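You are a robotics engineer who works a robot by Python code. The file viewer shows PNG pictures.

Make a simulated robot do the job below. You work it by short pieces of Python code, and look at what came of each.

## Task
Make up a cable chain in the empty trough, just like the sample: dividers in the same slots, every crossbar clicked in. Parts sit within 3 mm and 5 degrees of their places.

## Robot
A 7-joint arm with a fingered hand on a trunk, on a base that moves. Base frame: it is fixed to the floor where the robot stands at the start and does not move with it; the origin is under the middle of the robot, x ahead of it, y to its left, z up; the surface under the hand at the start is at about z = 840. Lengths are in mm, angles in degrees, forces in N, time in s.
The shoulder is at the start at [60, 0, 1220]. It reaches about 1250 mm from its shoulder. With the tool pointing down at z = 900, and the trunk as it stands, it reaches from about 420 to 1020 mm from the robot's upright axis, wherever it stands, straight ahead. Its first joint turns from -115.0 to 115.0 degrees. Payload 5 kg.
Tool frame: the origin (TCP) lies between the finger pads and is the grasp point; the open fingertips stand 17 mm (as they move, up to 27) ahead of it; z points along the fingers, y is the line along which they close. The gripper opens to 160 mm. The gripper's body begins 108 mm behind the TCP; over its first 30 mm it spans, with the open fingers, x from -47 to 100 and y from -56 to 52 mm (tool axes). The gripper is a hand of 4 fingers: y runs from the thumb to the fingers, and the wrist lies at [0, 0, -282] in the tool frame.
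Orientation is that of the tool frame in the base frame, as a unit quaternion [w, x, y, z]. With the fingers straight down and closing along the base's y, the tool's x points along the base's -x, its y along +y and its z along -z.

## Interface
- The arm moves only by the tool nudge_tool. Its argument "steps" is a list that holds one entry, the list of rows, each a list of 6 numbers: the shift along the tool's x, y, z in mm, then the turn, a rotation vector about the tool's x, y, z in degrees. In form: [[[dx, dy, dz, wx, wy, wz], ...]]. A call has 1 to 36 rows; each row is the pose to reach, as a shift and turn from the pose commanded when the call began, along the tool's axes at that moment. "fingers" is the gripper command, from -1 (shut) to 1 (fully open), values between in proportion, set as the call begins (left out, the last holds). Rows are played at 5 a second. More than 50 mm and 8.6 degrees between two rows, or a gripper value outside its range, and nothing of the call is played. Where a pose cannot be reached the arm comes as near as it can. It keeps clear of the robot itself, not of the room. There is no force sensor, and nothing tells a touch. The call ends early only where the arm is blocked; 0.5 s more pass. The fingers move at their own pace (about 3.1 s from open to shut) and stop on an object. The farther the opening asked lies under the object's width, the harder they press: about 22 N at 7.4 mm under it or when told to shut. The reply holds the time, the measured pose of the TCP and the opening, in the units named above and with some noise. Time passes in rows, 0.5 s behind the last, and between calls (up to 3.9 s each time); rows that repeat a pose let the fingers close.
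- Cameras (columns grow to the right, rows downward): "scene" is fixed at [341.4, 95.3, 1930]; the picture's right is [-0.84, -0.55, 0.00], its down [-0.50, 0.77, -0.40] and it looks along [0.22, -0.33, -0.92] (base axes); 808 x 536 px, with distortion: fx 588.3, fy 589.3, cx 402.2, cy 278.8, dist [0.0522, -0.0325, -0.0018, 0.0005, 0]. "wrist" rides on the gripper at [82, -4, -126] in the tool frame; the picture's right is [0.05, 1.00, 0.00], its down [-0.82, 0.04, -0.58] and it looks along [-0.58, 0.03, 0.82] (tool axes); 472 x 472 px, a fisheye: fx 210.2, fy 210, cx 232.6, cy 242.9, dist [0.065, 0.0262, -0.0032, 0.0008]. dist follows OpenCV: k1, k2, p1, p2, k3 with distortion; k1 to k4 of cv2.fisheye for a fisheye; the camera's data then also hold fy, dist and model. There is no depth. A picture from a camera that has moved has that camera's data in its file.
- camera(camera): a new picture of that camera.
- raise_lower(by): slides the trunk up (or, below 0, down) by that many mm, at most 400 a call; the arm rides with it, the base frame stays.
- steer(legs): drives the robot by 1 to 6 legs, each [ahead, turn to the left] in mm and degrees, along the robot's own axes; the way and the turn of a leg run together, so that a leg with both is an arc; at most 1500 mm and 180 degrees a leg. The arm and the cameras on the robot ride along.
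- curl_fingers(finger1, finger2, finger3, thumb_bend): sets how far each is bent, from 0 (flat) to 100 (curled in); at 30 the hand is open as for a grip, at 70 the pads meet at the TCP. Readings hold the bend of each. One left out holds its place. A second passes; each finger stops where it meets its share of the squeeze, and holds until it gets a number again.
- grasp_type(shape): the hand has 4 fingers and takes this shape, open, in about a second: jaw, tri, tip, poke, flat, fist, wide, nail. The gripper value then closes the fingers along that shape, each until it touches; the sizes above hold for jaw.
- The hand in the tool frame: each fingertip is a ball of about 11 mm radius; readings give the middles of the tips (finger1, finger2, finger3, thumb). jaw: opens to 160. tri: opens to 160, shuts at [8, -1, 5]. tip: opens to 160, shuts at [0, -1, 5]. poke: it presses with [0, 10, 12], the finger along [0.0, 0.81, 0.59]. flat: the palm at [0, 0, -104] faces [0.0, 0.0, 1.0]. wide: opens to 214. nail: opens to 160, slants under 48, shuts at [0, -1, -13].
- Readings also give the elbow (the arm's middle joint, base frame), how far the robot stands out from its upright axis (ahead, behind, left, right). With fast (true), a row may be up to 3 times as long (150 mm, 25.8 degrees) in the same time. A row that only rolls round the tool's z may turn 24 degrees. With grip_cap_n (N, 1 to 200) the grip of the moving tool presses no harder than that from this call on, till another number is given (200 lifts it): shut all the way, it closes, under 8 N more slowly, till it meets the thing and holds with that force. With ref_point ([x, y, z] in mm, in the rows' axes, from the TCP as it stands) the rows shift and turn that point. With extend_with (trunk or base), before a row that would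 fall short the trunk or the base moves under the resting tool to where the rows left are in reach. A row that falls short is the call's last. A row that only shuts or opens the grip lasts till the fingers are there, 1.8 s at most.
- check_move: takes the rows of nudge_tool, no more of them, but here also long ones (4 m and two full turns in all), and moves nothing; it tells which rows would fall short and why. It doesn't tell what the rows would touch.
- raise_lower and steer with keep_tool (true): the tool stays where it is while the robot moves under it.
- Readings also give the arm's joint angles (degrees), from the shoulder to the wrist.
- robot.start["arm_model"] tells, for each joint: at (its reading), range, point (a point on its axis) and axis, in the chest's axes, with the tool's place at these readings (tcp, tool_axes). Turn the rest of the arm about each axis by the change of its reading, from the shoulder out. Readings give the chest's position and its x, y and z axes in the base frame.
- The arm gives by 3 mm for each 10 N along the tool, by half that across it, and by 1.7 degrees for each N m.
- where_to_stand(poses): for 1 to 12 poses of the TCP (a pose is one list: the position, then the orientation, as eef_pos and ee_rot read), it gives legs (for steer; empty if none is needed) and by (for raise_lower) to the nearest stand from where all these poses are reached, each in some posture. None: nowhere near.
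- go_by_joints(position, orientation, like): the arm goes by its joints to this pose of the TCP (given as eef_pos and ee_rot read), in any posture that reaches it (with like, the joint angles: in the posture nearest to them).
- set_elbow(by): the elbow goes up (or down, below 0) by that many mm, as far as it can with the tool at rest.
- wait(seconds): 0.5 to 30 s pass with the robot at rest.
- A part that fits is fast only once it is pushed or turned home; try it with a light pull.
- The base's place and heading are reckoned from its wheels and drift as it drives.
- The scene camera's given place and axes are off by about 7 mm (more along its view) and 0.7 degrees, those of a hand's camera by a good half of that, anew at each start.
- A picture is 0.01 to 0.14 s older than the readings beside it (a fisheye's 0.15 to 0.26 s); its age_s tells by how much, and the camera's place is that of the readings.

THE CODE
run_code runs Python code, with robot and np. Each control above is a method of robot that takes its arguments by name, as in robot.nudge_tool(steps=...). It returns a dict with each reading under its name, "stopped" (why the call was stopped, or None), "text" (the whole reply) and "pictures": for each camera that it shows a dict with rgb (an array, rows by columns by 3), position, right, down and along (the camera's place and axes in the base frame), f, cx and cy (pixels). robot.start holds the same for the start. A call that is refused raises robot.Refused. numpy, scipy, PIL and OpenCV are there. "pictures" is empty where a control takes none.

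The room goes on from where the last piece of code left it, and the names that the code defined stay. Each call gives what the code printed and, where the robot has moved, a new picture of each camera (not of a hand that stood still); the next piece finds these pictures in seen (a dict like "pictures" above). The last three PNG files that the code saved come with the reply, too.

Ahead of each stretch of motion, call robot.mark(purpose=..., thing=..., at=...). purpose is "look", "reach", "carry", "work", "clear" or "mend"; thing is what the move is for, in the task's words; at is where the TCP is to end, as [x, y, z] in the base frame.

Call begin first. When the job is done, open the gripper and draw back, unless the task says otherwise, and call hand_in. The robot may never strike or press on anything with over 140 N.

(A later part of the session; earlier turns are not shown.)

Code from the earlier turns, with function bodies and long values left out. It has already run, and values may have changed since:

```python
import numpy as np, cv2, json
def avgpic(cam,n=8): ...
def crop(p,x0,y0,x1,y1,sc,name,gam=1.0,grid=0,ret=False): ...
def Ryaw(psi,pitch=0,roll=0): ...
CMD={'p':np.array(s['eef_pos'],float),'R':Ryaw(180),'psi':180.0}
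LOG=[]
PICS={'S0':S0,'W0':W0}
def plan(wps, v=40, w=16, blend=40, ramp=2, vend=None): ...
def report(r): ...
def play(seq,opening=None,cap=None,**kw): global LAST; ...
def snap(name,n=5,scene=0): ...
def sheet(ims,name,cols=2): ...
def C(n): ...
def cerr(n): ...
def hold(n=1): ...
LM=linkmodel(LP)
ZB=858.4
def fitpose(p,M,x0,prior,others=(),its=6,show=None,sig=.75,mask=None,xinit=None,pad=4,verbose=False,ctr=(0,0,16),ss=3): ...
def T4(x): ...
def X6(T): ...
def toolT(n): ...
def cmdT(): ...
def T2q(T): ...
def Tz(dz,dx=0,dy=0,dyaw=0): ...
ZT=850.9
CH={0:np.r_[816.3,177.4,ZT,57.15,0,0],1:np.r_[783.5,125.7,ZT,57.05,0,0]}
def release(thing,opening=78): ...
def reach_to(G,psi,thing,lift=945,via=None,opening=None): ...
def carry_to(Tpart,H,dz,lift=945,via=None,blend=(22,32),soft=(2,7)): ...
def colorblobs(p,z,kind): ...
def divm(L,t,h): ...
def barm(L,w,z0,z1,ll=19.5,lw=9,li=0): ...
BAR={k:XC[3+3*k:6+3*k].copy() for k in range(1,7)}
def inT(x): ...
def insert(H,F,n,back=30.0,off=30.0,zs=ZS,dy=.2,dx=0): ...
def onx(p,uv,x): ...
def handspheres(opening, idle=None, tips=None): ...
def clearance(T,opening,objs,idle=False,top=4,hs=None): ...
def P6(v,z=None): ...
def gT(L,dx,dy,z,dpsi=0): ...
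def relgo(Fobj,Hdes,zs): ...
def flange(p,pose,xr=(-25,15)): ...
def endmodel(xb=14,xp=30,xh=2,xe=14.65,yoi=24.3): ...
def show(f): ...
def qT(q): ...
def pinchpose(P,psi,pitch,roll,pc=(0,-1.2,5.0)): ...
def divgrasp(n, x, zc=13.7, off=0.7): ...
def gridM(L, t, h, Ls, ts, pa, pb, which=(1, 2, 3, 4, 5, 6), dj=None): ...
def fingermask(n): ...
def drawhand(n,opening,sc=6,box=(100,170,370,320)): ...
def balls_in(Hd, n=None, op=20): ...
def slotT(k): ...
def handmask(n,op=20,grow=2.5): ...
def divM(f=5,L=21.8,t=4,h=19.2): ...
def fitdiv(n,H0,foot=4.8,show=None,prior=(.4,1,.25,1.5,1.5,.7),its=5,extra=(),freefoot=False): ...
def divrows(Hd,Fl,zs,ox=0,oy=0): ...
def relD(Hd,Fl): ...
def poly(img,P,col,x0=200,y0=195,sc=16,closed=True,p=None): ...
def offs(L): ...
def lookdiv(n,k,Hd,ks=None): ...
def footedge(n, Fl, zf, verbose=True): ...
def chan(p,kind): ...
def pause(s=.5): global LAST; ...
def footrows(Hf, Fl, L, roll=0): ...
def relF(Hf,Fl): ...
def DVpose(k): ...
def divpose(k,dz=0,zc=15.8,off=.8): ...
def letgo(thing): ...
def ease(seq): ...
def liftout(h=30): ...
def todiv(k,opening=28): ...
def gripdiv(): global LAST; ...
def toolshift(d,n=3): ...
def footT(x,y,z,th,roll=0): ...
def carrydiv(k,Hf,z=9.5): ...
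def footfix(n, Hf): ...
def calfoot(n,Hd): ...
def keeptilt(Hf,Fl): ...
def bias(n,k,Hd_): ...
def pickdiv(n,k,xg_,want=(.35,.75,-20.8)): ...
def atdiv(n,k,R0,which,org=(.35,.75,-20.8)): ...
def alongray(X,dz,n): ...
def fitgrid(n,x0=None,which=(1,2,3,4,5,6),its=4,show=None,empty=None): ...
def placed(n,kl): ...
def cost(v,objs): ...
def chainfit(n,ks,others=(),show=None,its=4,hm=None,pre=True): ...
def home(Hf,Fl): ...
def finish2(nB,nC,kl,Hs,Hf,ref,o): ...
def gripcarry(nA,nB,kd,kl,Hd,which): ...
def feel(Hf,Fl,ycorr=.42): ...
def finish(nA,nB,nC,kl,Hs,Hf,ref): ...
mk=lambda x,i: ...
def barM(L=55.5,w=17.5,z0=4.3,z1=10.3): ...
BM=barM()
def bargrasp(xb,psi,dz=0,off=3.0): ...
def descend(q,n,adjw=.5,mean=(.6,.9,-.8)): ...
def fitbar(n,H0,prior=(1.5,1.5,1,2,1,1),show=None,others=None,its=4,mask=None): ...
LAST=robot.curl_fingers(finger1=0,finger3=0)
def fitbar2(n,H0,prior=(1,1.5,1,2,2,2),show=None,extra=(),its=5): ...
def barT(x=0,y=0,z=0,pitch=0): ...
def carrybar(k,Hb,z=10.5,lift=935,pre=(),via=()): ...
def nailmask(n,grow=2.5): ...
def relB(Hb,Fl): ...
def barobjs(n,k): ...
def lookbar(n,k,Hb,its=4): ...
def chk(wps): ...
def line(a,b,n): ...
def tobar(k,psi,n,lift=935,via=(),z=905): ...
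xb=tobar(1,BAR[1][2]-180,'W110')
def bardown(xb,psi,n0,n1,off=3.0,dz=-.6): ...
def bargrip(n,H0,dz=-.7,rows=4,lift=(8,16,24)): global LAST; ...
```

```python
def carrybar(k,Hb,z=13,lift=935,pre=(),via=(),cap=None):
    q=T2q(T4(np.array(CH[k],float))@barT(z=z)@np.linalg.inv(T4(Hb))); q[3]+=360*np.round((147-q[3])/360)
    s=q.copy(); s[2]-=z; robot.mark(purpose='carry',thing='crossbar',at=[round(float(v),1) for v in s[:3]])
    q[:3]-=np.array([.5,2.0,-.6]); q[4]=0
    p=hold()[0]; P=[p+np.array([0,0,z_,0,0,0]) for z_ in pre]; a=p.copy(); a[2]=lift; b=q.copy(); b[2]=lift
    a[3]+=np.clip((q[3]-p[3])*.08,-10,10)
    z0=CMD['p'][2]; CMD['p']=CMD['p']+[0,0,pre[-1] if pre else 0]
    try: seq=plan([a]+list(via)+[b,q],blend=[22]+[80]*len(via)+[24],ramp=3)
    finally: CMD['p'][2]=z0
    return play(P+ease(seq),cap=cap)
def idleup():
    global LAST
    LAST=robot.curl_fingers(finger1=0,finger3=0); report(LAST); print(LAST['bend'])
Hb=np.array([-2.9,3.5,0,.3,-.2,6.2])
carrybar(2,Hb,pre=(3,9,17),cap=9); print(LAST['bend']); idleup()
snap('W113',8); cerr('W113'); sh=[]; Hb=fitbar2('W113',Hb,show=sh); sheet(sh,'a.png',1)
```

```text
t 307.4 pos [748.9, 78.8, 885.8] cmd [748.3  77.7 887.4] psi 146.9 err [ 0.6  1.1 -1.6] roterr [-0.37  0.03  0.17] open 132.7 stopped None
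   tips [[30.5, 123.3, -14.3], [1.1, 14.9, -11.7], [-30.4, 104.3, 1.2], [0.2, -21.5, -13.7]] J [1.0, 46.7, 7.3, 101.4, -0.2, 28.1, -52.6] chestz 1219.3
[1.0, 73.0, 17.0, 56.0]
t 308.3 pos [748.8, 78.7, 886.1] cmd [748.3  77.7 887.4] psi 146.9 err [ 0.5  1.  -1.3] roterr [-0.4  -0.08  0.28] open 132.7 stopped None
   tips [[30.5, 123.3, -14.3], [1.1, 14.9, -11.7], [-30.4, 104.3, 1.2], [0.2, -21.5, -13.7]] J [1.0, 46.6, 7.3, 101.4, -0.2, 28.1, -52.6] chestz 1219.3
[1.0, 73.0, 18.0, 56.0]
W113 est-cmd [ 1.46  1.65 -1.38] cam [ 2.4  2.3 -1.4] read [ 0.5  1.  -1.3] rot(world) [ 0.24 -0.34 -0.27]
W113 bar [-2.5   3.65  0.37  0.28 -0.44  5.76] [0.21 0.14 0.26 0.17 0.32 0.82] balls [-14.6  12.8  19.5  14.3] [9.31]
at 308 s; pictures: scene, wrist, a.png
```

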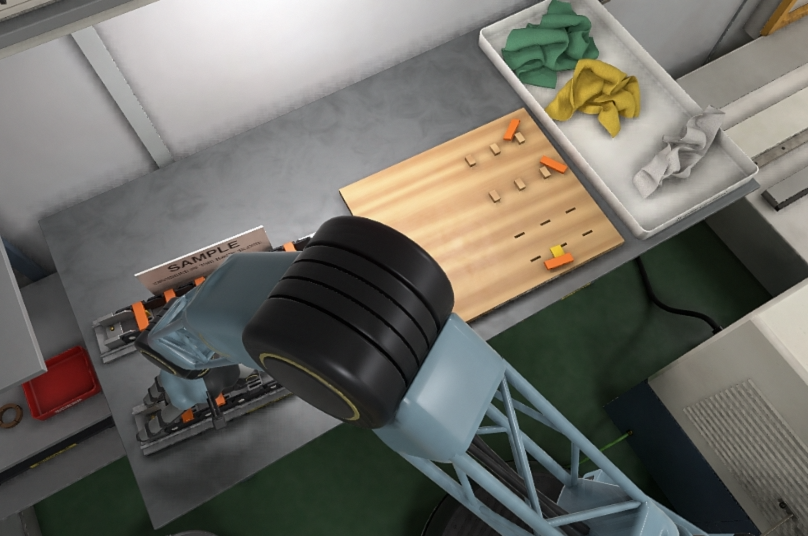

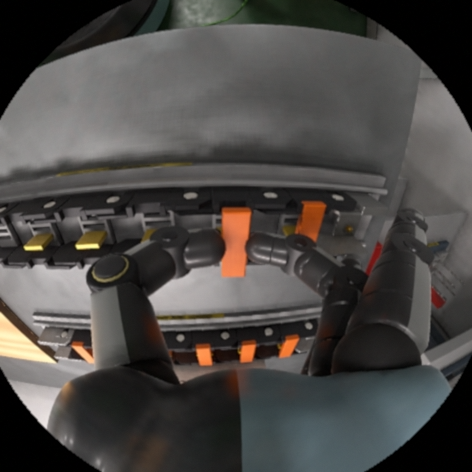

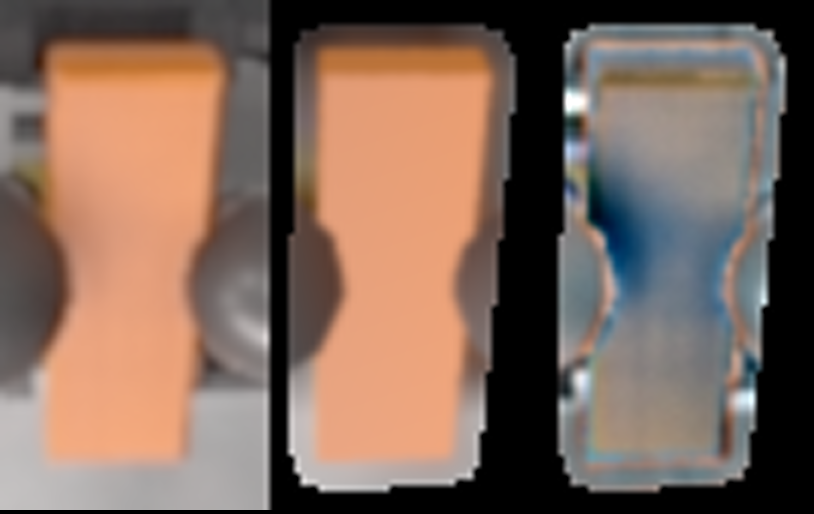

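```python
print(LAST['text']); print({k:v for k,v in LAST.items() if k not in('text','pictures')})
for q,r in LOG:
    if 'bend' in r and (r['bend'][2]>6 or r['bend'][0]>6) and r['time']>200: print(r['time'],r['opening'],r['bend'],end=' | ')
PICS['S113']=avgpic('scene',8); crop(PICS['S113'],120,320,280,450,7,'a.png',gam=.6); crop(C('W113'),230,170,470,400,5,'b.png',gam=.5)
```

```text
time: 308.3
eef_pos: [748.8, 78.7, 886.1]
ee_rot: [0.017, 0.287, 0.956, 0.055]
opening: 132.7
shape: fingers
bend: [1.0, 73.0, 18.0, 56.0]
fingertips: [[30.5, 123.3, -14.3], [1.1, 14.9, -11.7], [-30.4, 104.3, 1.2], [0.2, -21.5, -13.7]]
joint angles: [1.0, 46.6, 7.3, 101.4, -0.2, 28.1, -52.6]
elbow: [454.2, 0.4, 1532.1]
trunk travel left (down, up): [-575.0, 415.0]
robot x, y, heading: [1.7, 3.6, 0.0]
stands out: [848.0, 310.0, 350.0, 350.0]
chest position: [0.1, 0.2, 1219.3]
chest axes: [[1.0, 0.0, -0.0001], [0.0, 1.0, -0.0001], [0.0001, 0.0001, 1.0]]
{'stopped': None, 'time': 308.3, 'eef_pos': [748.8, 78.7, 886.1], 'ee_rot': [0.017, 0.287, 0.956, 0.055], 'opening': 132.7, 'shape': 'fingers', 'bend': [1.0, 73.0, 18.0, 56.0], 'fingertips': [[30.5, 123.3, -14.3], [1.1, 14.9, -11.7], [-30.4, 104.3, 1.2], [0.2, -21.5, -13.7]], 'joint angles': [1.0, 46.6, 7.3, 101.4, -0.2, 28.1, -52.6], 'elbow': [454.2, 0.4, 1532.1], 'trunk travel left (down, up)': [-575.0, 415.0], 'robot x, y, heading': [1.7, 3.6, 0.0], 'stands out': [848.0, 310.0, 350.0, 350.0], 'chest position': [0.1, 0.2, 1219.3], 'chest axes': [[1.0, 0.0, -0.0001], [0.0, 1.0, -0.0001], [0.0001, 0.0001, 1.0]]}
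237.6 18.8 [13.0, 66.0, 13.0, 65.0] | 256.1 17.2 [9.0, 66.0, 10.0, 65.0] | 274.4 11.8 [18.0, 73.0, 19.0, 56.0] | 276.8 121.6 [11.0, 73.0, 9.0, 56.0] | 281.9 121.6 [11.0, 73.0, 9.0, 56.0] | 283.6 121.6 [11.0, 73.0, 9.0, 56.0] | 284.7 123.7 [10.0, 73.0, 8.0, 56.0] | 286.0 128.9 [6.0, 73.0, 8.0, 56.0] | 286.9 129.9 [6.0, 73.0, 8.0, 56.0] | 287.8 129.6 [6.0, 73.0, 8.0, 56.0] | 300.0 12.1 [19.0, 73.0, 15.0, 56.0] | 307.4 132.7 [1.0, 73.0, 17.0, 56.0] |
at 308 s; pictures: a.png, b.png
```

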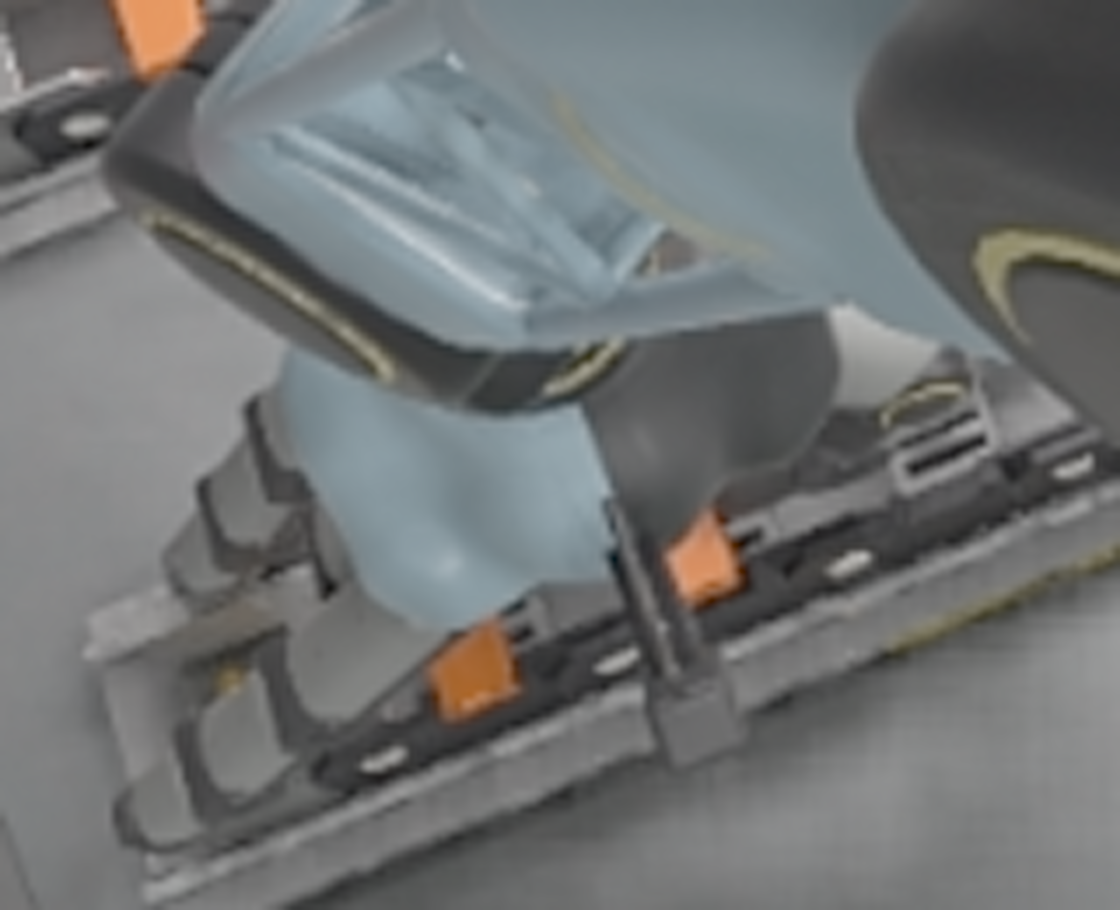

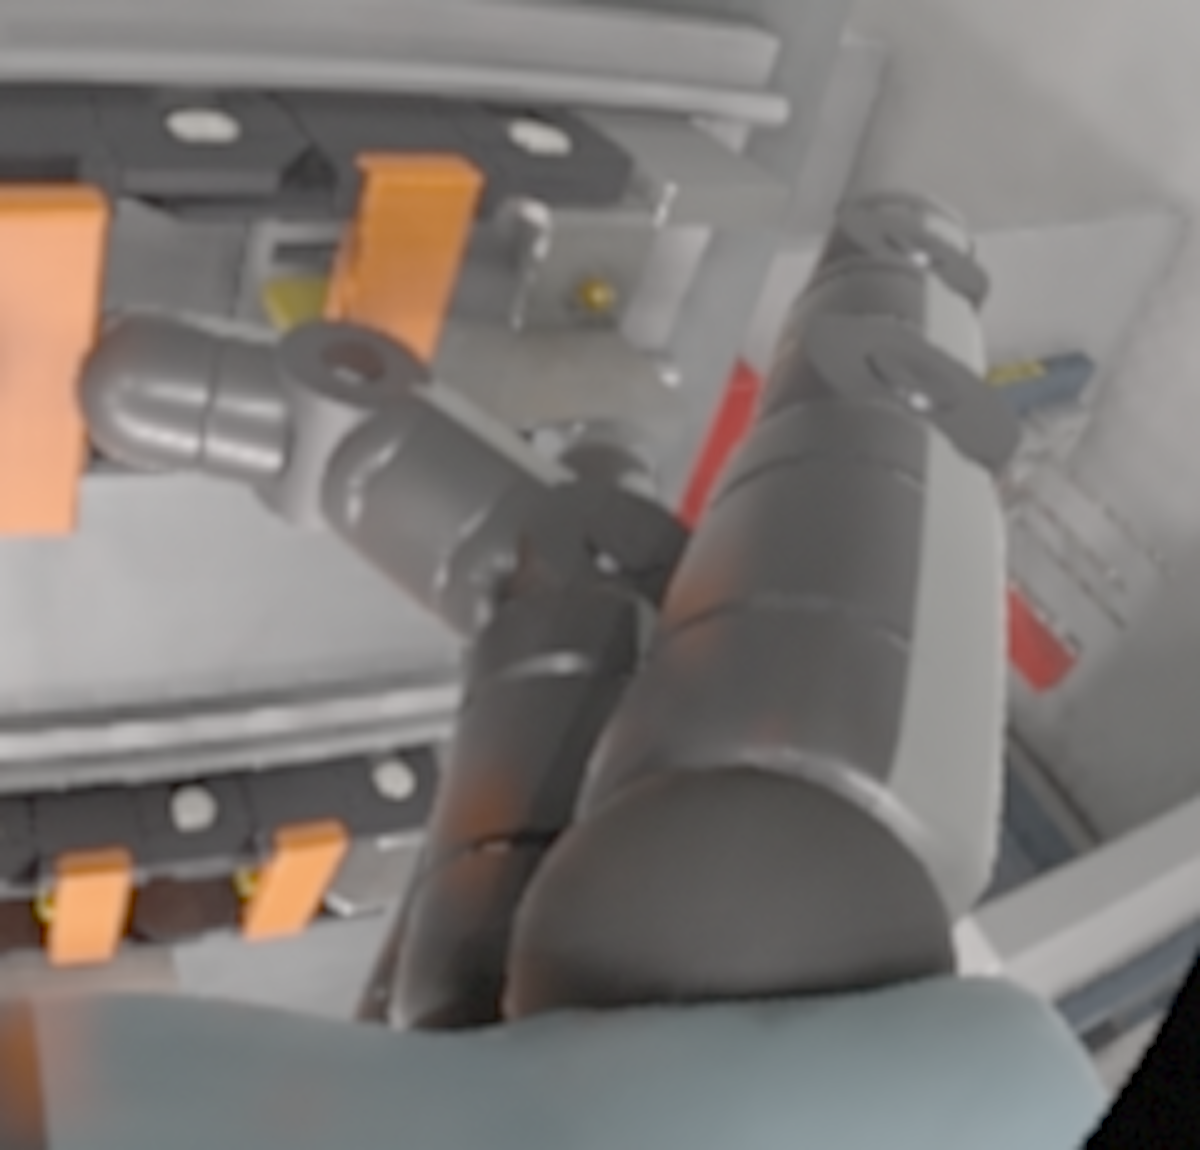

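```python
robot.mark(purpose='mend',thing='crossbar',at=[round(float(v),1) for v in CMD['p']+[0,0,8]])
play(offs([(0,0,3),(0,0,7),(0,0,8)])); print(LAST['bend']); idleup()
```

```text
t 309.2 pos [747.9, 78.3, 895.1] cmd [748.3  77.7 895.4] psi 146.9 err [-0.4  0.6 -0.3] roterr [-0.01  0.04  0.28] open 132.7 stopped None
   tips [[30.5, 123.3, -14.3], [1.1, 14.9, -11.7], [-29.8, 105.2, 0.8], [0.2, -21.5, -13.7]] J [0.7, 45.9, 7.1, 101.4, -0.3, 29.3, -52.2] chestz 1219.3
[1.0, 73.0, 18.0, 56.0]
t 310.1 pos [748.1, 78.1, 894.9] cmd [748.3  77.7 895.4] psi 146.9 err [-0.2  0.4 -0.5] roterr [-0.01  0.04  0.28] open 132.7 stopped None
   tips [[30.5, 123.3, -14.3], [1.1, 14.9, -11.7], [-29.8, 107.8, -2.7], [0.2, -21.5, -13.7]] J [0.7, 45.9, 7.1, 101.4, -0.3, 29.2, -52.3] chestz 1219.3
[1.0, 73.0, 16.0, 56.0]
at 310 s; pictures: scene, wrist
```

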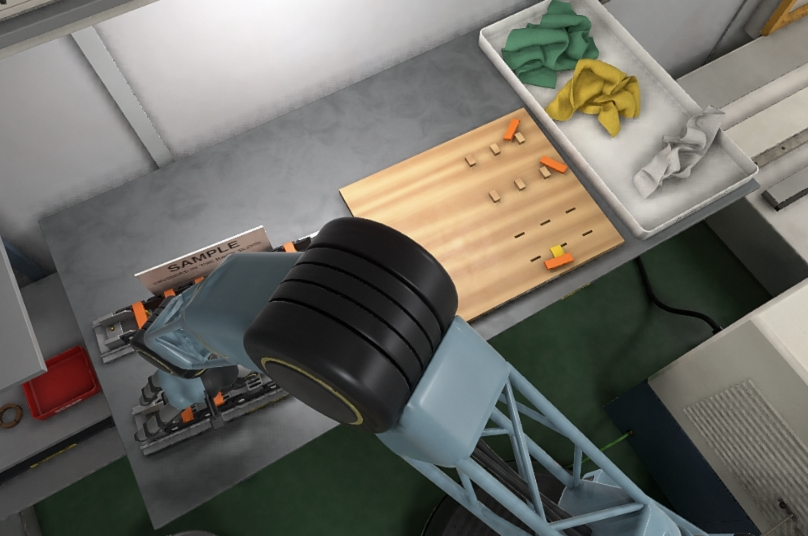

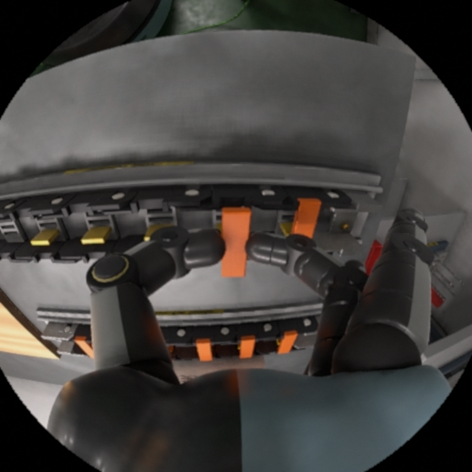

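```python
pause(1.5); print(LAST['bend'])
```

```text
t 311.6 pos [748.0, 78.1, 894.9] cmd [748.3  77.7 895.4] psi 146.9 err [-0.3  0.4 -0.5] roterr [-0.01  0.04  0.28] open 132.7 stopped None
   tips [[30.5, 123.3, -14.3], [1.1, 14.9, -11.7], [-29.4, 111.4, -3.9], [0.2, -21.5, -13.7]] J [0.7, 45.9, 7.1, 101.4, -0.3, 29.2, -52.3] chestz 1219.3
[1.0, 73.0, 13.0, 56.0]
at 312 s; pictures: scene, wrist
```

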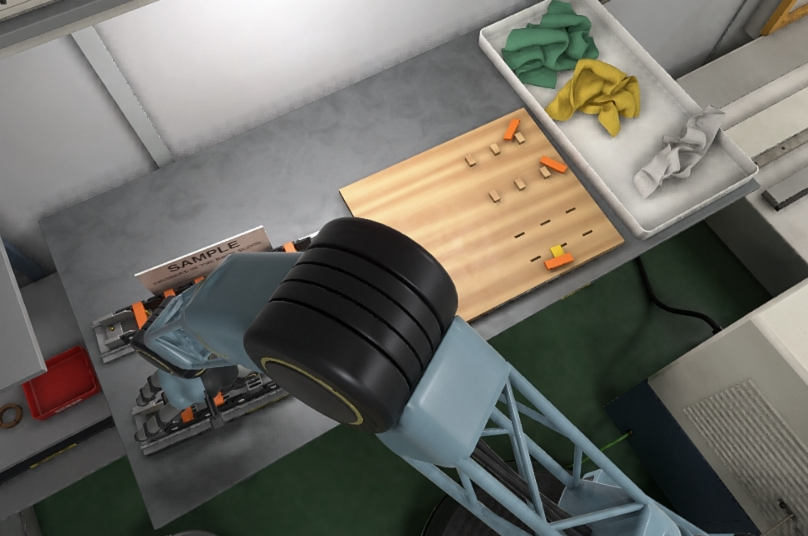

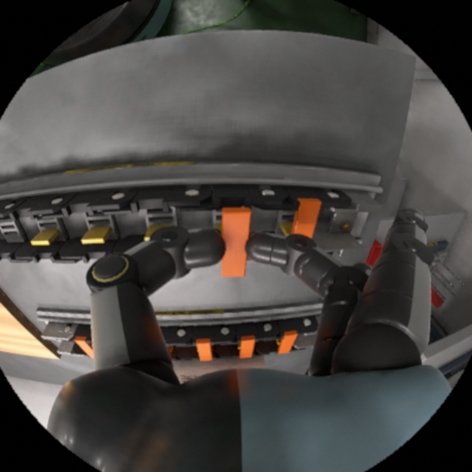

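```python
pause(5.5); print(LAST['bend'])
n='W114'; snap(n,8); cerr(n); sh=[]
o=chainfit(n,(2,3),others=[(BM,Hb)]+barobjs(n,2),hm=nailmask(n),show=sh)
Hb=fitbar2(n,Hb,extra=[(LM,o[2])],show=sh); D=relB(Hb,o[2]); sheet(sh,'a.png',1)
```

```text
t 317.1 pos [748.0, 78.1, 894.9] cmd [748.3  77.7 895.4] psi 146.9 err [-0.3  0.4 -0.5] roterr [-0.01  0.04  0.28] open 132.7 stopped None
   tips [[30.5, 123.3, -14.3], [1.1, 14.9, -11.7], [-29.4, 111.4, -3.9], [0.2, -21.5, -13.7]] J [0.7, 45.9, 7.1, 101.4, -0.3, 29.2, -52.3] chestz 1219.3
[1.0, 73.0, 13.0, 56.0]
W114 est-cmd [-0.41  1.73 -0.68] cam [-0.6  3.  -0.8] read [-0.3  0.4 -0.5] rot(world) [-0.04  0.05 -0.3 ]
W114 common shift [-1.08  0.89 -0.95] [8.27]
fit [ -4.02   8.71 -43.77 -89.4    6.24   0.05] sd [0.2  0.13 0.43 0.15 0.19 0.17] rms 6.28 0.167
   link 2 rel. to common [-0.46  0.61  0.44 -0.03  0.1   0.  ]
fit [ -4.55  68.4  -36.75 -89.15   6.28   0.3 ] sd [0.18 0.16 0.33 0.14 0.15 0.14] rms 6.75 0.193
   link 3 rel. to common [0.38 0.6  1.03 0.03 0.14 0.23]
W114 bar [-2.81  3.5   0.09  0.49 -0.37  5.21] [0.22 0.14 0.27 0.22 0.33 0.82] balls [-14.6  13.1  19.6  14.5] [8.32]
bar rel. to its seat (along chain, across, up, yaw, pitch, roll) [ 0.43  1.19 21.61 -0.07 -0.33 -1.03]
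at 317 s; pictures: scene, wrist, a.png
```

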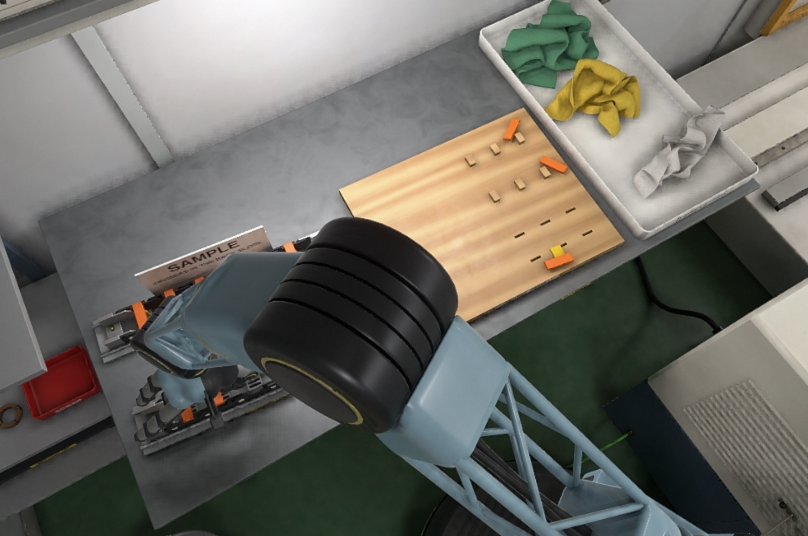

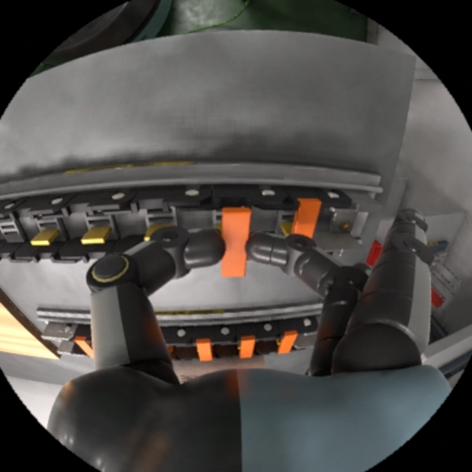

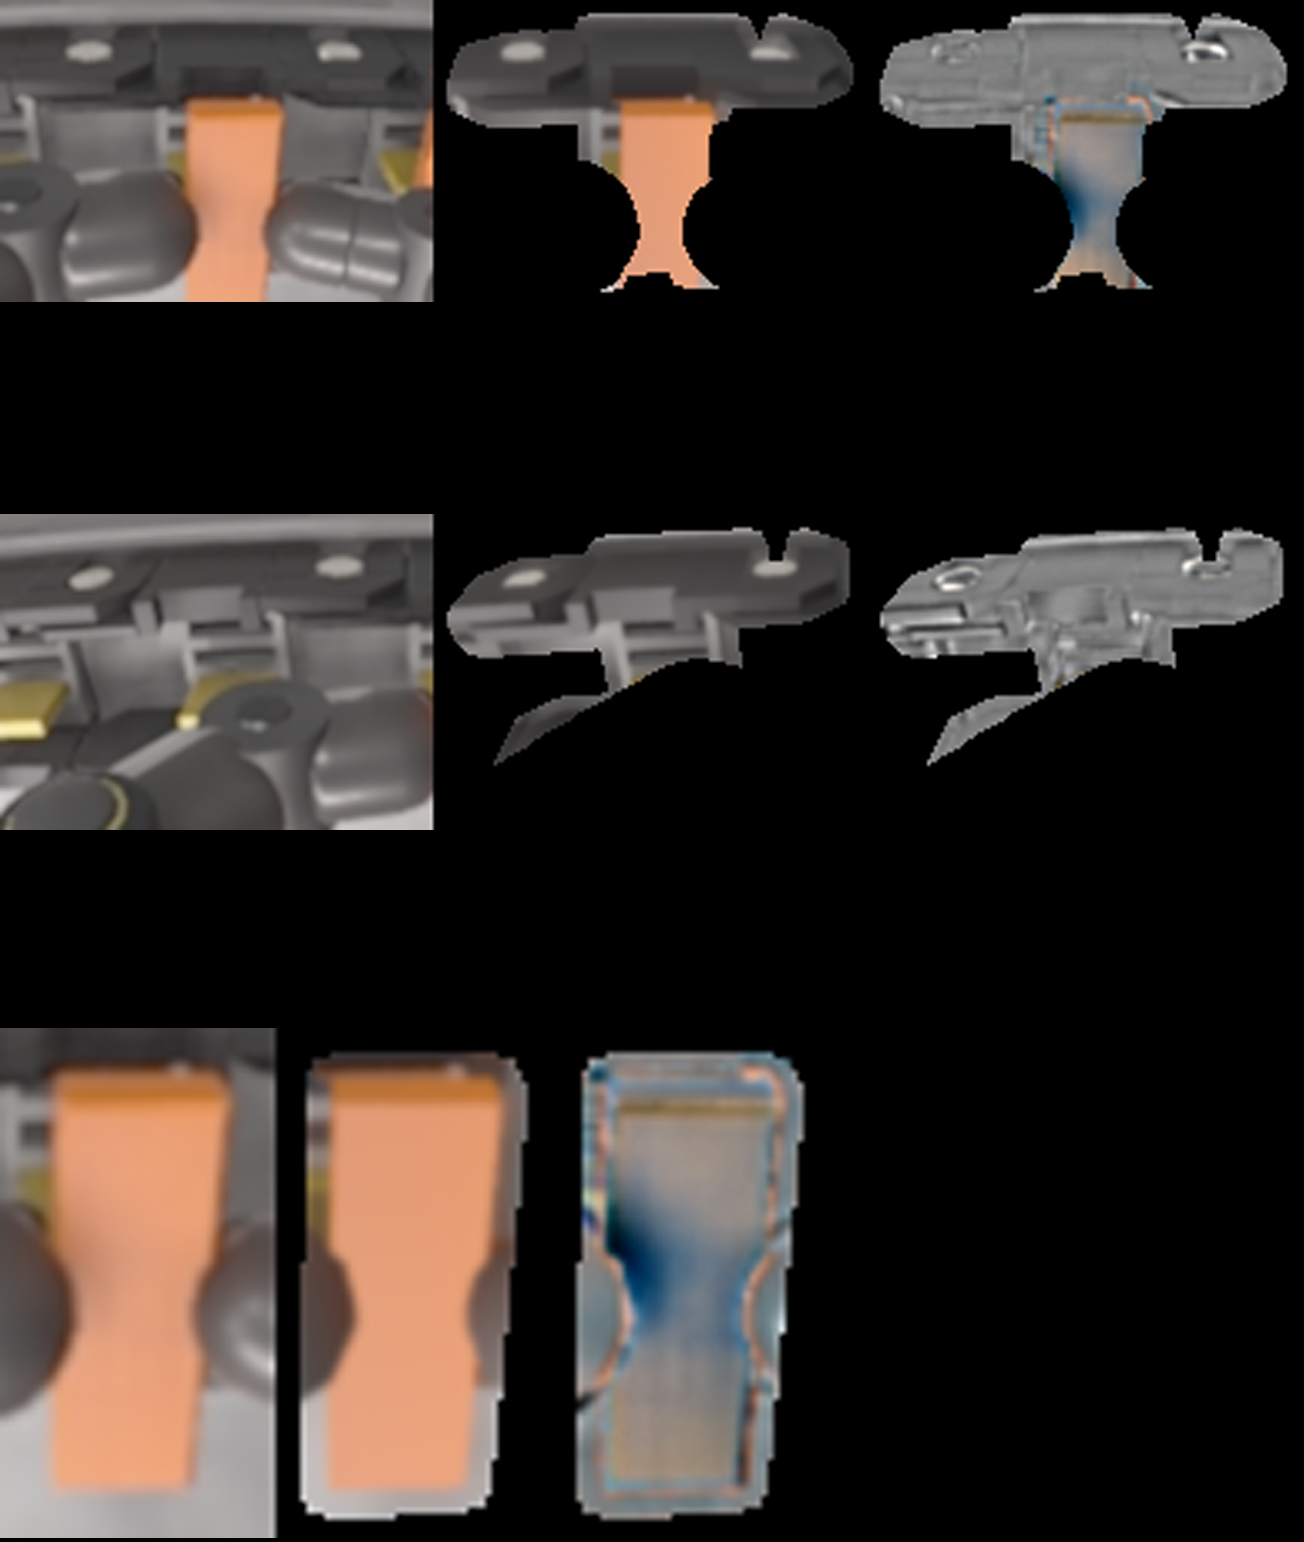

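```python
LAST=robot.curl_fingers(finger3=0); report(LAST); print(LAST['bend'])
```

```text
t 318.0 pos [748.0, 78.1, 894.9] cmd [748.3  77.7 895.4] psi 146.9 err [-0.3  0.4 -0.5] roterr [-0.01  0.04  0.28] open 132.7 stopped None
   tips [[30.5, 123.3, -14.3], [1.1, 14.9, -11.7], [-29.3, 120.2, -11.1], [0.2, -21.5, -13.7]] J [0.7, 45.9, 7.1, 101.4, -0.3, 29.2, -52.3] chestz 1219.3
[1.0, 73.0, 6.0, 56.0]
at 318 s; pictures: scene, wrist
```

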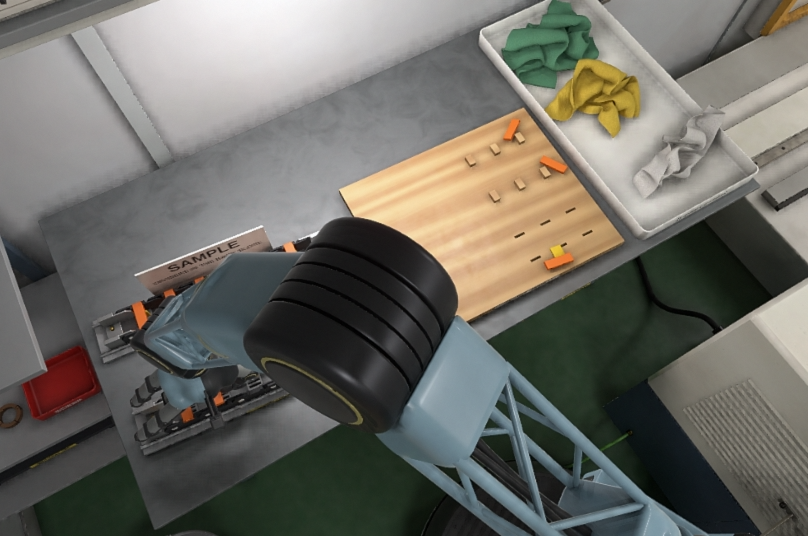

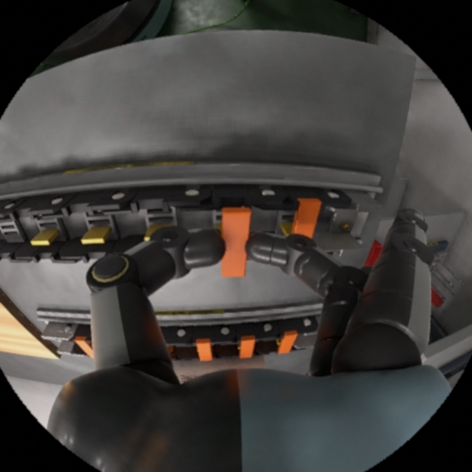

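```python
LAST=robot.curl_fingers(finger3=0); print(LAST['bend'])
robot.mark(purpose='carry',thing='crossbar',at=[round(float(v),1) for v in CMD['p']+[0,0,-21.6]])
play(offs([(-.2,-.5,-4),(-.4,-1.1,-9.5),(-.43,-1.2,-13),(-.43,-1.2,-13.6),(-.43,-1.2,-13.6),(-.43,-1.2,-13.6)])); print(LAST['bend'])
Hb,o,D=lookbar('W115',2,Hb)
```

```text
[1.0, 73.0, 2.0, 56.0]
t 320.3 pos [750.7, 78.5, 881.1] cmd [749.   76.7 881.8] psi 146.9 err [ 1.7  1.8 -0.7] roterr [-0.01  0.04  0.28] open 132.7 stopped None
   tips [[30.5, 123.3, -14.3], [1.1, 14.9, -11.7], [-30.7, 123.4, -13.1], [0.2, -21.5, -13.7]] J [0.8, 47.3, 7.0, 101.0, -0.5, 28.3, -52.4] chestz 1219.3
[1.0, 73.0, 2.0, 56.0]
W115 est-cmd [ 1.22  2.36 -1.1 ] cam [ 0.8  2.9 -1.5] read [ 1.7  1.8 -0.7] rot(world) [-0.02  0.06 -0.26]
W115 common shift [-0.87 -0.36 -2.09] [8.68]
fit [ -1.64   6.93 -30.89 -89.45   6.23   0.23] sd [0.17 0.1  0.28 0.11 0.17 0.15] rms 6.6 0.178
   link 2 rel. to common [-0.42  0.57  0.4  -0.03  0.07  0.21]
W115 bar [-2.2   3.53  0.58  0.41 -0.54  5.21] [0.21 0.12 0.27 0.14 0.31 0.67] balls [-14.6  13.1  19.6  14. ] [8.19]
bar rel. to its seat (along chain, across, up, yaw, pitch, roll) [-0.04 -0.47  9.11 -0.08 -0.33 -1.02]
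at 320 s; pictures: scene, wrist, a.png
```

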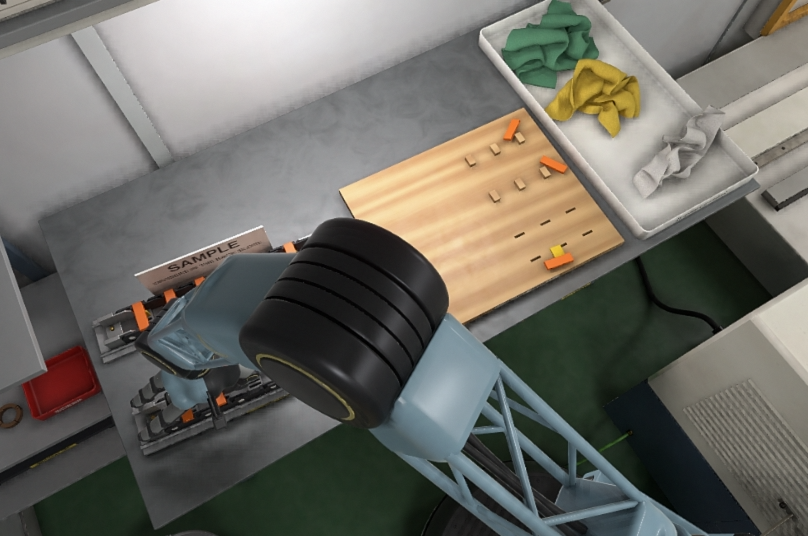

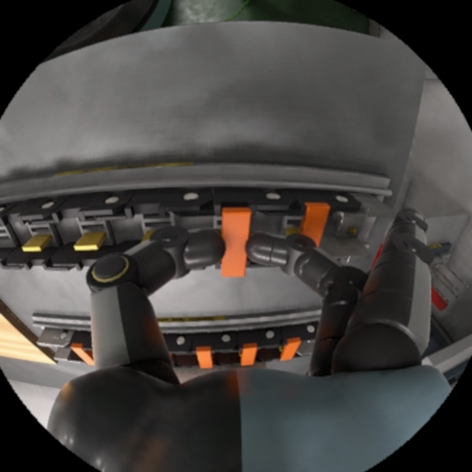

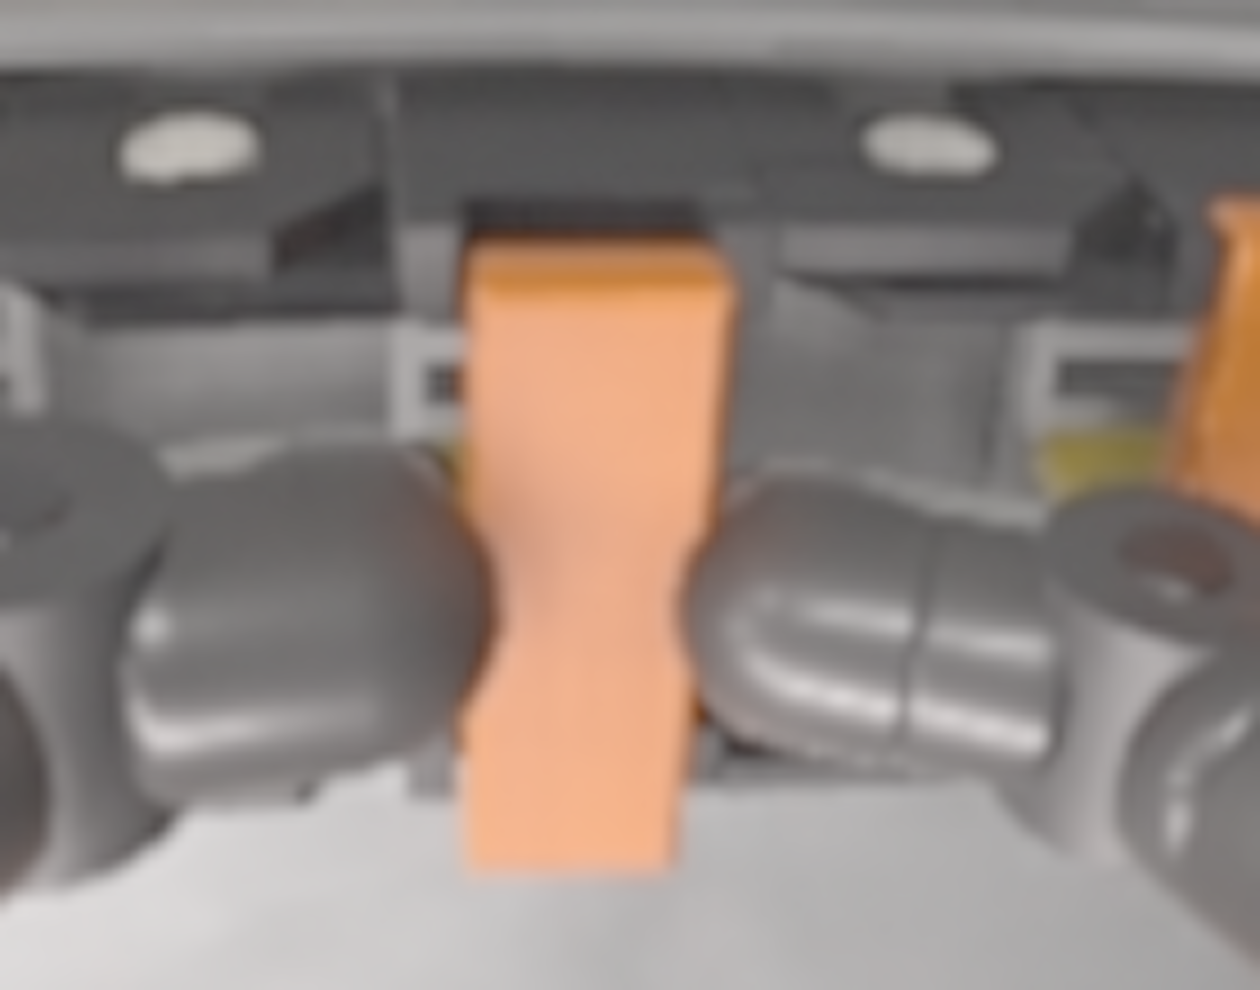

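```python
robot.mark(purpose='work',thing='crossbar',at=[round(float(v),1) for v in CMD['p']+[0,0,-15.2]])
play(offs([(0,.3,-2),(0,.3,-4.5),(0,.3,-7),(0,.3,-9),(0,.3,-10.2),(0,.3,-10.2),(0,.3,-10.2)])); H2,o,D=lookbar('W116',2,Hb)
```

```text
t 322.1 pos [749.3, 78.0, 873.0] cmd [748.8  76.8 871.6] psi 146.9 err [0.5 1.2 1.4] roterr [0.1  0.   0.28] open 132.4 stopped None
   tips [[30.5, 123.3, -14.3], [1.1, 14.9, -11.7], [-29.8, 120.3, -10.8], [0.5, -20.0, -15.4]] J [0.8, 47.9, 7.0, 101.0, -0.6, 27.6, -52.3] chestz 1219.3
W116 est-cmd [0.89 1.48 2.  ] cam [1.3 1.8 2.6] read [0.5 1.2 1.4] rot(world) [-0.13  0.02 -0.34]
W116 common shift [-2.    0.07 -0.71] [8.86]
fit [ -2.58   5.57 -21.93 -89.62   6.     0.37] sd [0.16 0.1  0.19 0.11 0.16 0.15] rms 6.7 0.171
   link 2 rel. to common [-0.39  0.81  1.03 -0.28 -0.08  0.28]
W116 bar [-3.22  3.27  0.98  0.64 -0.24  6.18] [0.21 0.12 0.24 0.14 0.32 0.72] balls [-14.9  13.5  19.3  15.3] [6.9]
bar rel. to its seat (along chain, across, up, yaw, pitch, roll) [-0.11 -0.51  0.48  0.28  0.15  0.18]
at 322 s; pictures: scene, wrist, a.png
```

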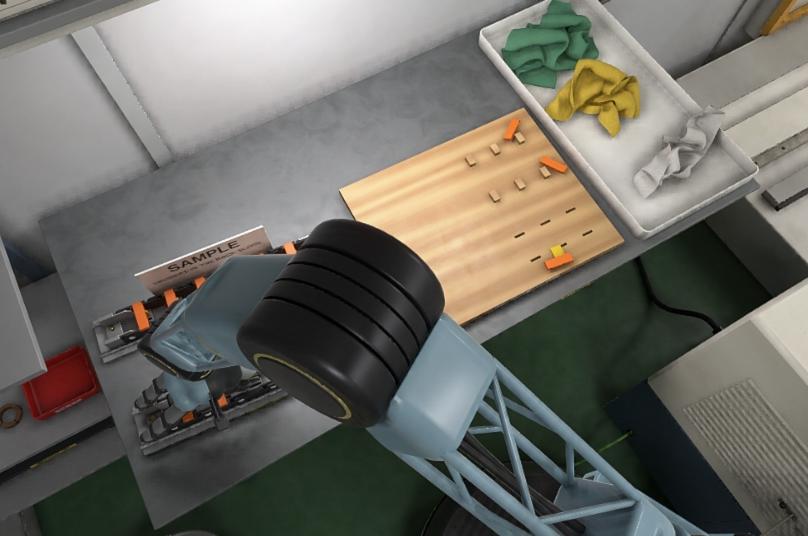

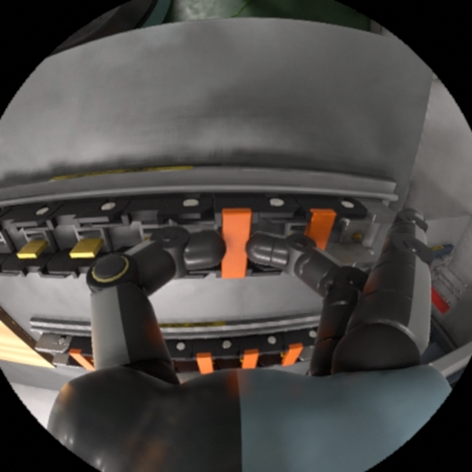

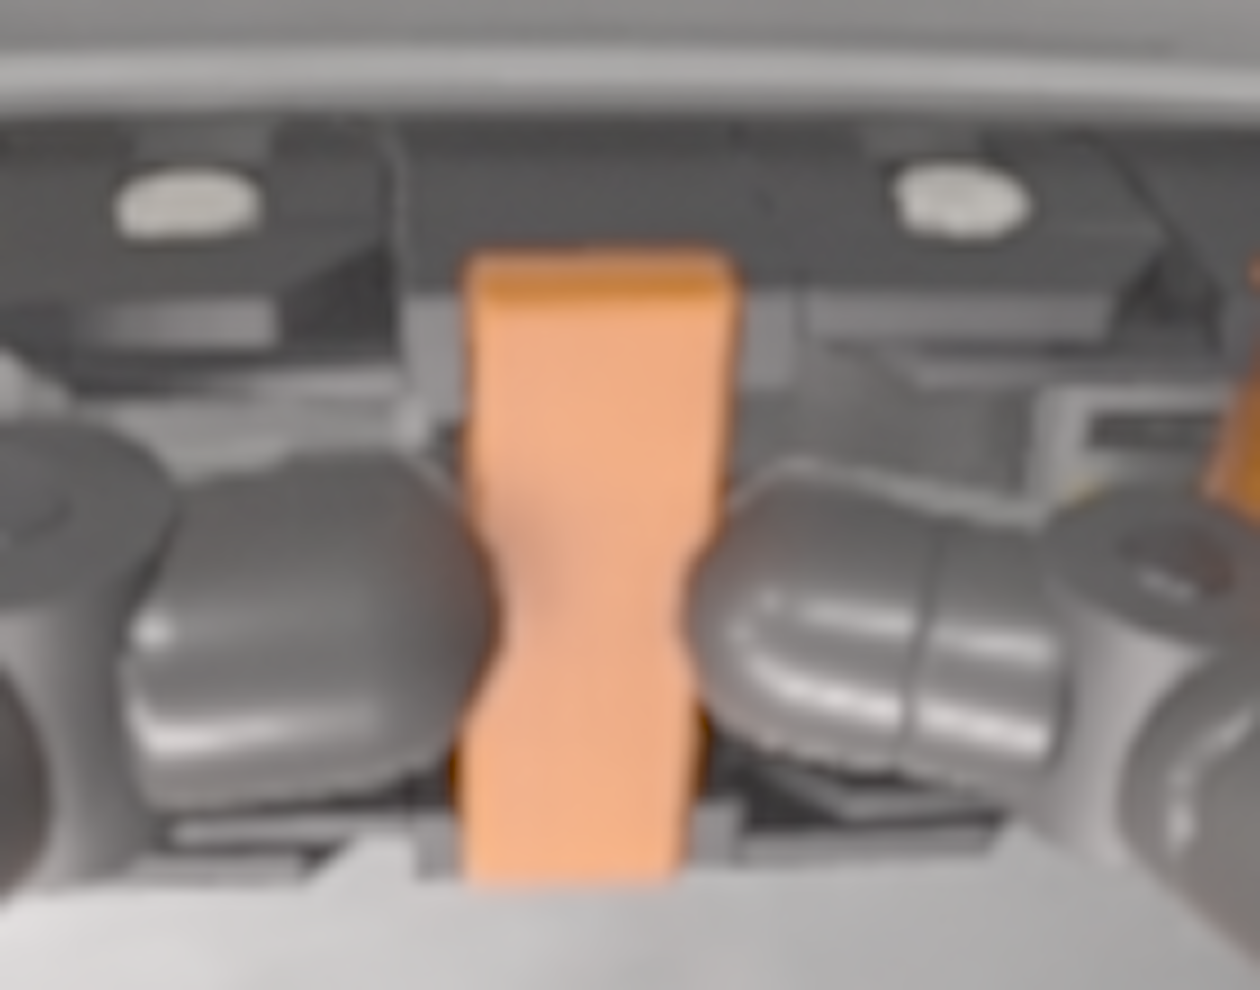

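```python
play(offs([(0,0,z) for z in (-1.7,-3.5,-5,-5,-5)])); H2,o,D=lookbar('W117',2,H2); Hp,op=H2,o
play(offs([(0,0,z) for z in (3,7,10.5,13,14.3,14.3,14.3)])); H2,o,D=lookbar('W118',2,H2); print('link 2 height',(toolT('W118')@T4(o[2]))[2,3]-ZT, 'pressed',(toolT('W117')@T4(op[2]))[2,3]-ZT)
```

```text
t 323.2 pos [749.1, 78.8, 871.3] cmd [748.8  76.8 866.6] psi 146.9 err [0.3 2.  4.7] roterr [ 0.08 -0.1   0.24] open 132.2 stopped None
   tips [[30.5, 123.3, -14.3], [0.1, 15.4, -13.0], [-30.3, 119.9, -10.2], [-0.8, -20.3, -16.1]] J [0.7, 48.2, 7.0, 100.9, -0.6, 27.4, -52.3] chestz 1219.4
W117 est-cmd [0.4  2.42 4.77] cam [0.5 2.9 4.9] read [0.3 2.  4.7] rot(world) [-0.08 -0.04 -0.31]
W117 common shift [-0.94 -0.59 -0.5 ] [9.04]
fit [ -2.6    5.18 -19.86 -89.5    6.     0.36] sd [0.16 0.1  0.19 0.11 0.16 0.15] rms 6.79 0.167
   link 2 rel. to common [-0.31  0.65  0.62 -0.14 -0.15  0.23]
W117 bar [-3.57  3.05  2.91  0.82 -0.66  6.8 ] [0.23 0.13 0.28 0.16 0.36 0.73] balls [-15.3  14.7  19.1  16.6] [6.1]
bar rel. to its seat (along chain, across, up, yaw, pitch, roll) [-0.28 -0.84  0.32  0.39 -0.26  0.8 ]
t 324.7 pos [749.5, 79.1, 880.4] cmd [748.8  76.8 880.9] psi 146.9 err [ 0.7  2.3 -0.5] roterr [-0.01  0.04  0.28] open 132.8 stopped None
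   tips [[30.5, 123.3, -14.3], [-0.5, 14.7, -11.5], [-29.3, 114.4, -6.3], [0.0, -20.7, -13.7]] J [0.9, 47.3, 7.1, 101.1, -0.6, 28.2, -52.2] chestz 1219.3
W118 est-cmd [ 1.2   2.03 -0.4 ] cam [ 1.7  1.8 -0.3] read [ 0.7  2.3 -0.5] rot(world) [ 0.    0.01 -0.3 ]
W118 common shift [-2.39 -0.28  1.  ] [10.11]
fit [ -3.69   6.17 -25.95 -90.04   6.1    0.51] sd [0.19 0.12 0.27 0.15 0.17 0.16] rms 8.96 0.23
   link 2 rel. to common [-0.05  0.16  2.13 -0.66 -0.1   0.53]
W118 bar [-4.44  3.66 -0.03  0.76 -4.6   6.16] [0.21 0.13 0.27 0.14 0.31 0.74] balls [-14.5  13.   19.7  14.3] [8.08]
bar rel. to its seat (along chain, across, up, yaw, pitch, roll) [-0.26 -0.52  3.5   1.28 -3.98  0.05]
link 2 height 3.1533371155034047 pressed 0.1900296029019728
at 325 s; pictures: scene, wrist, a.png
```

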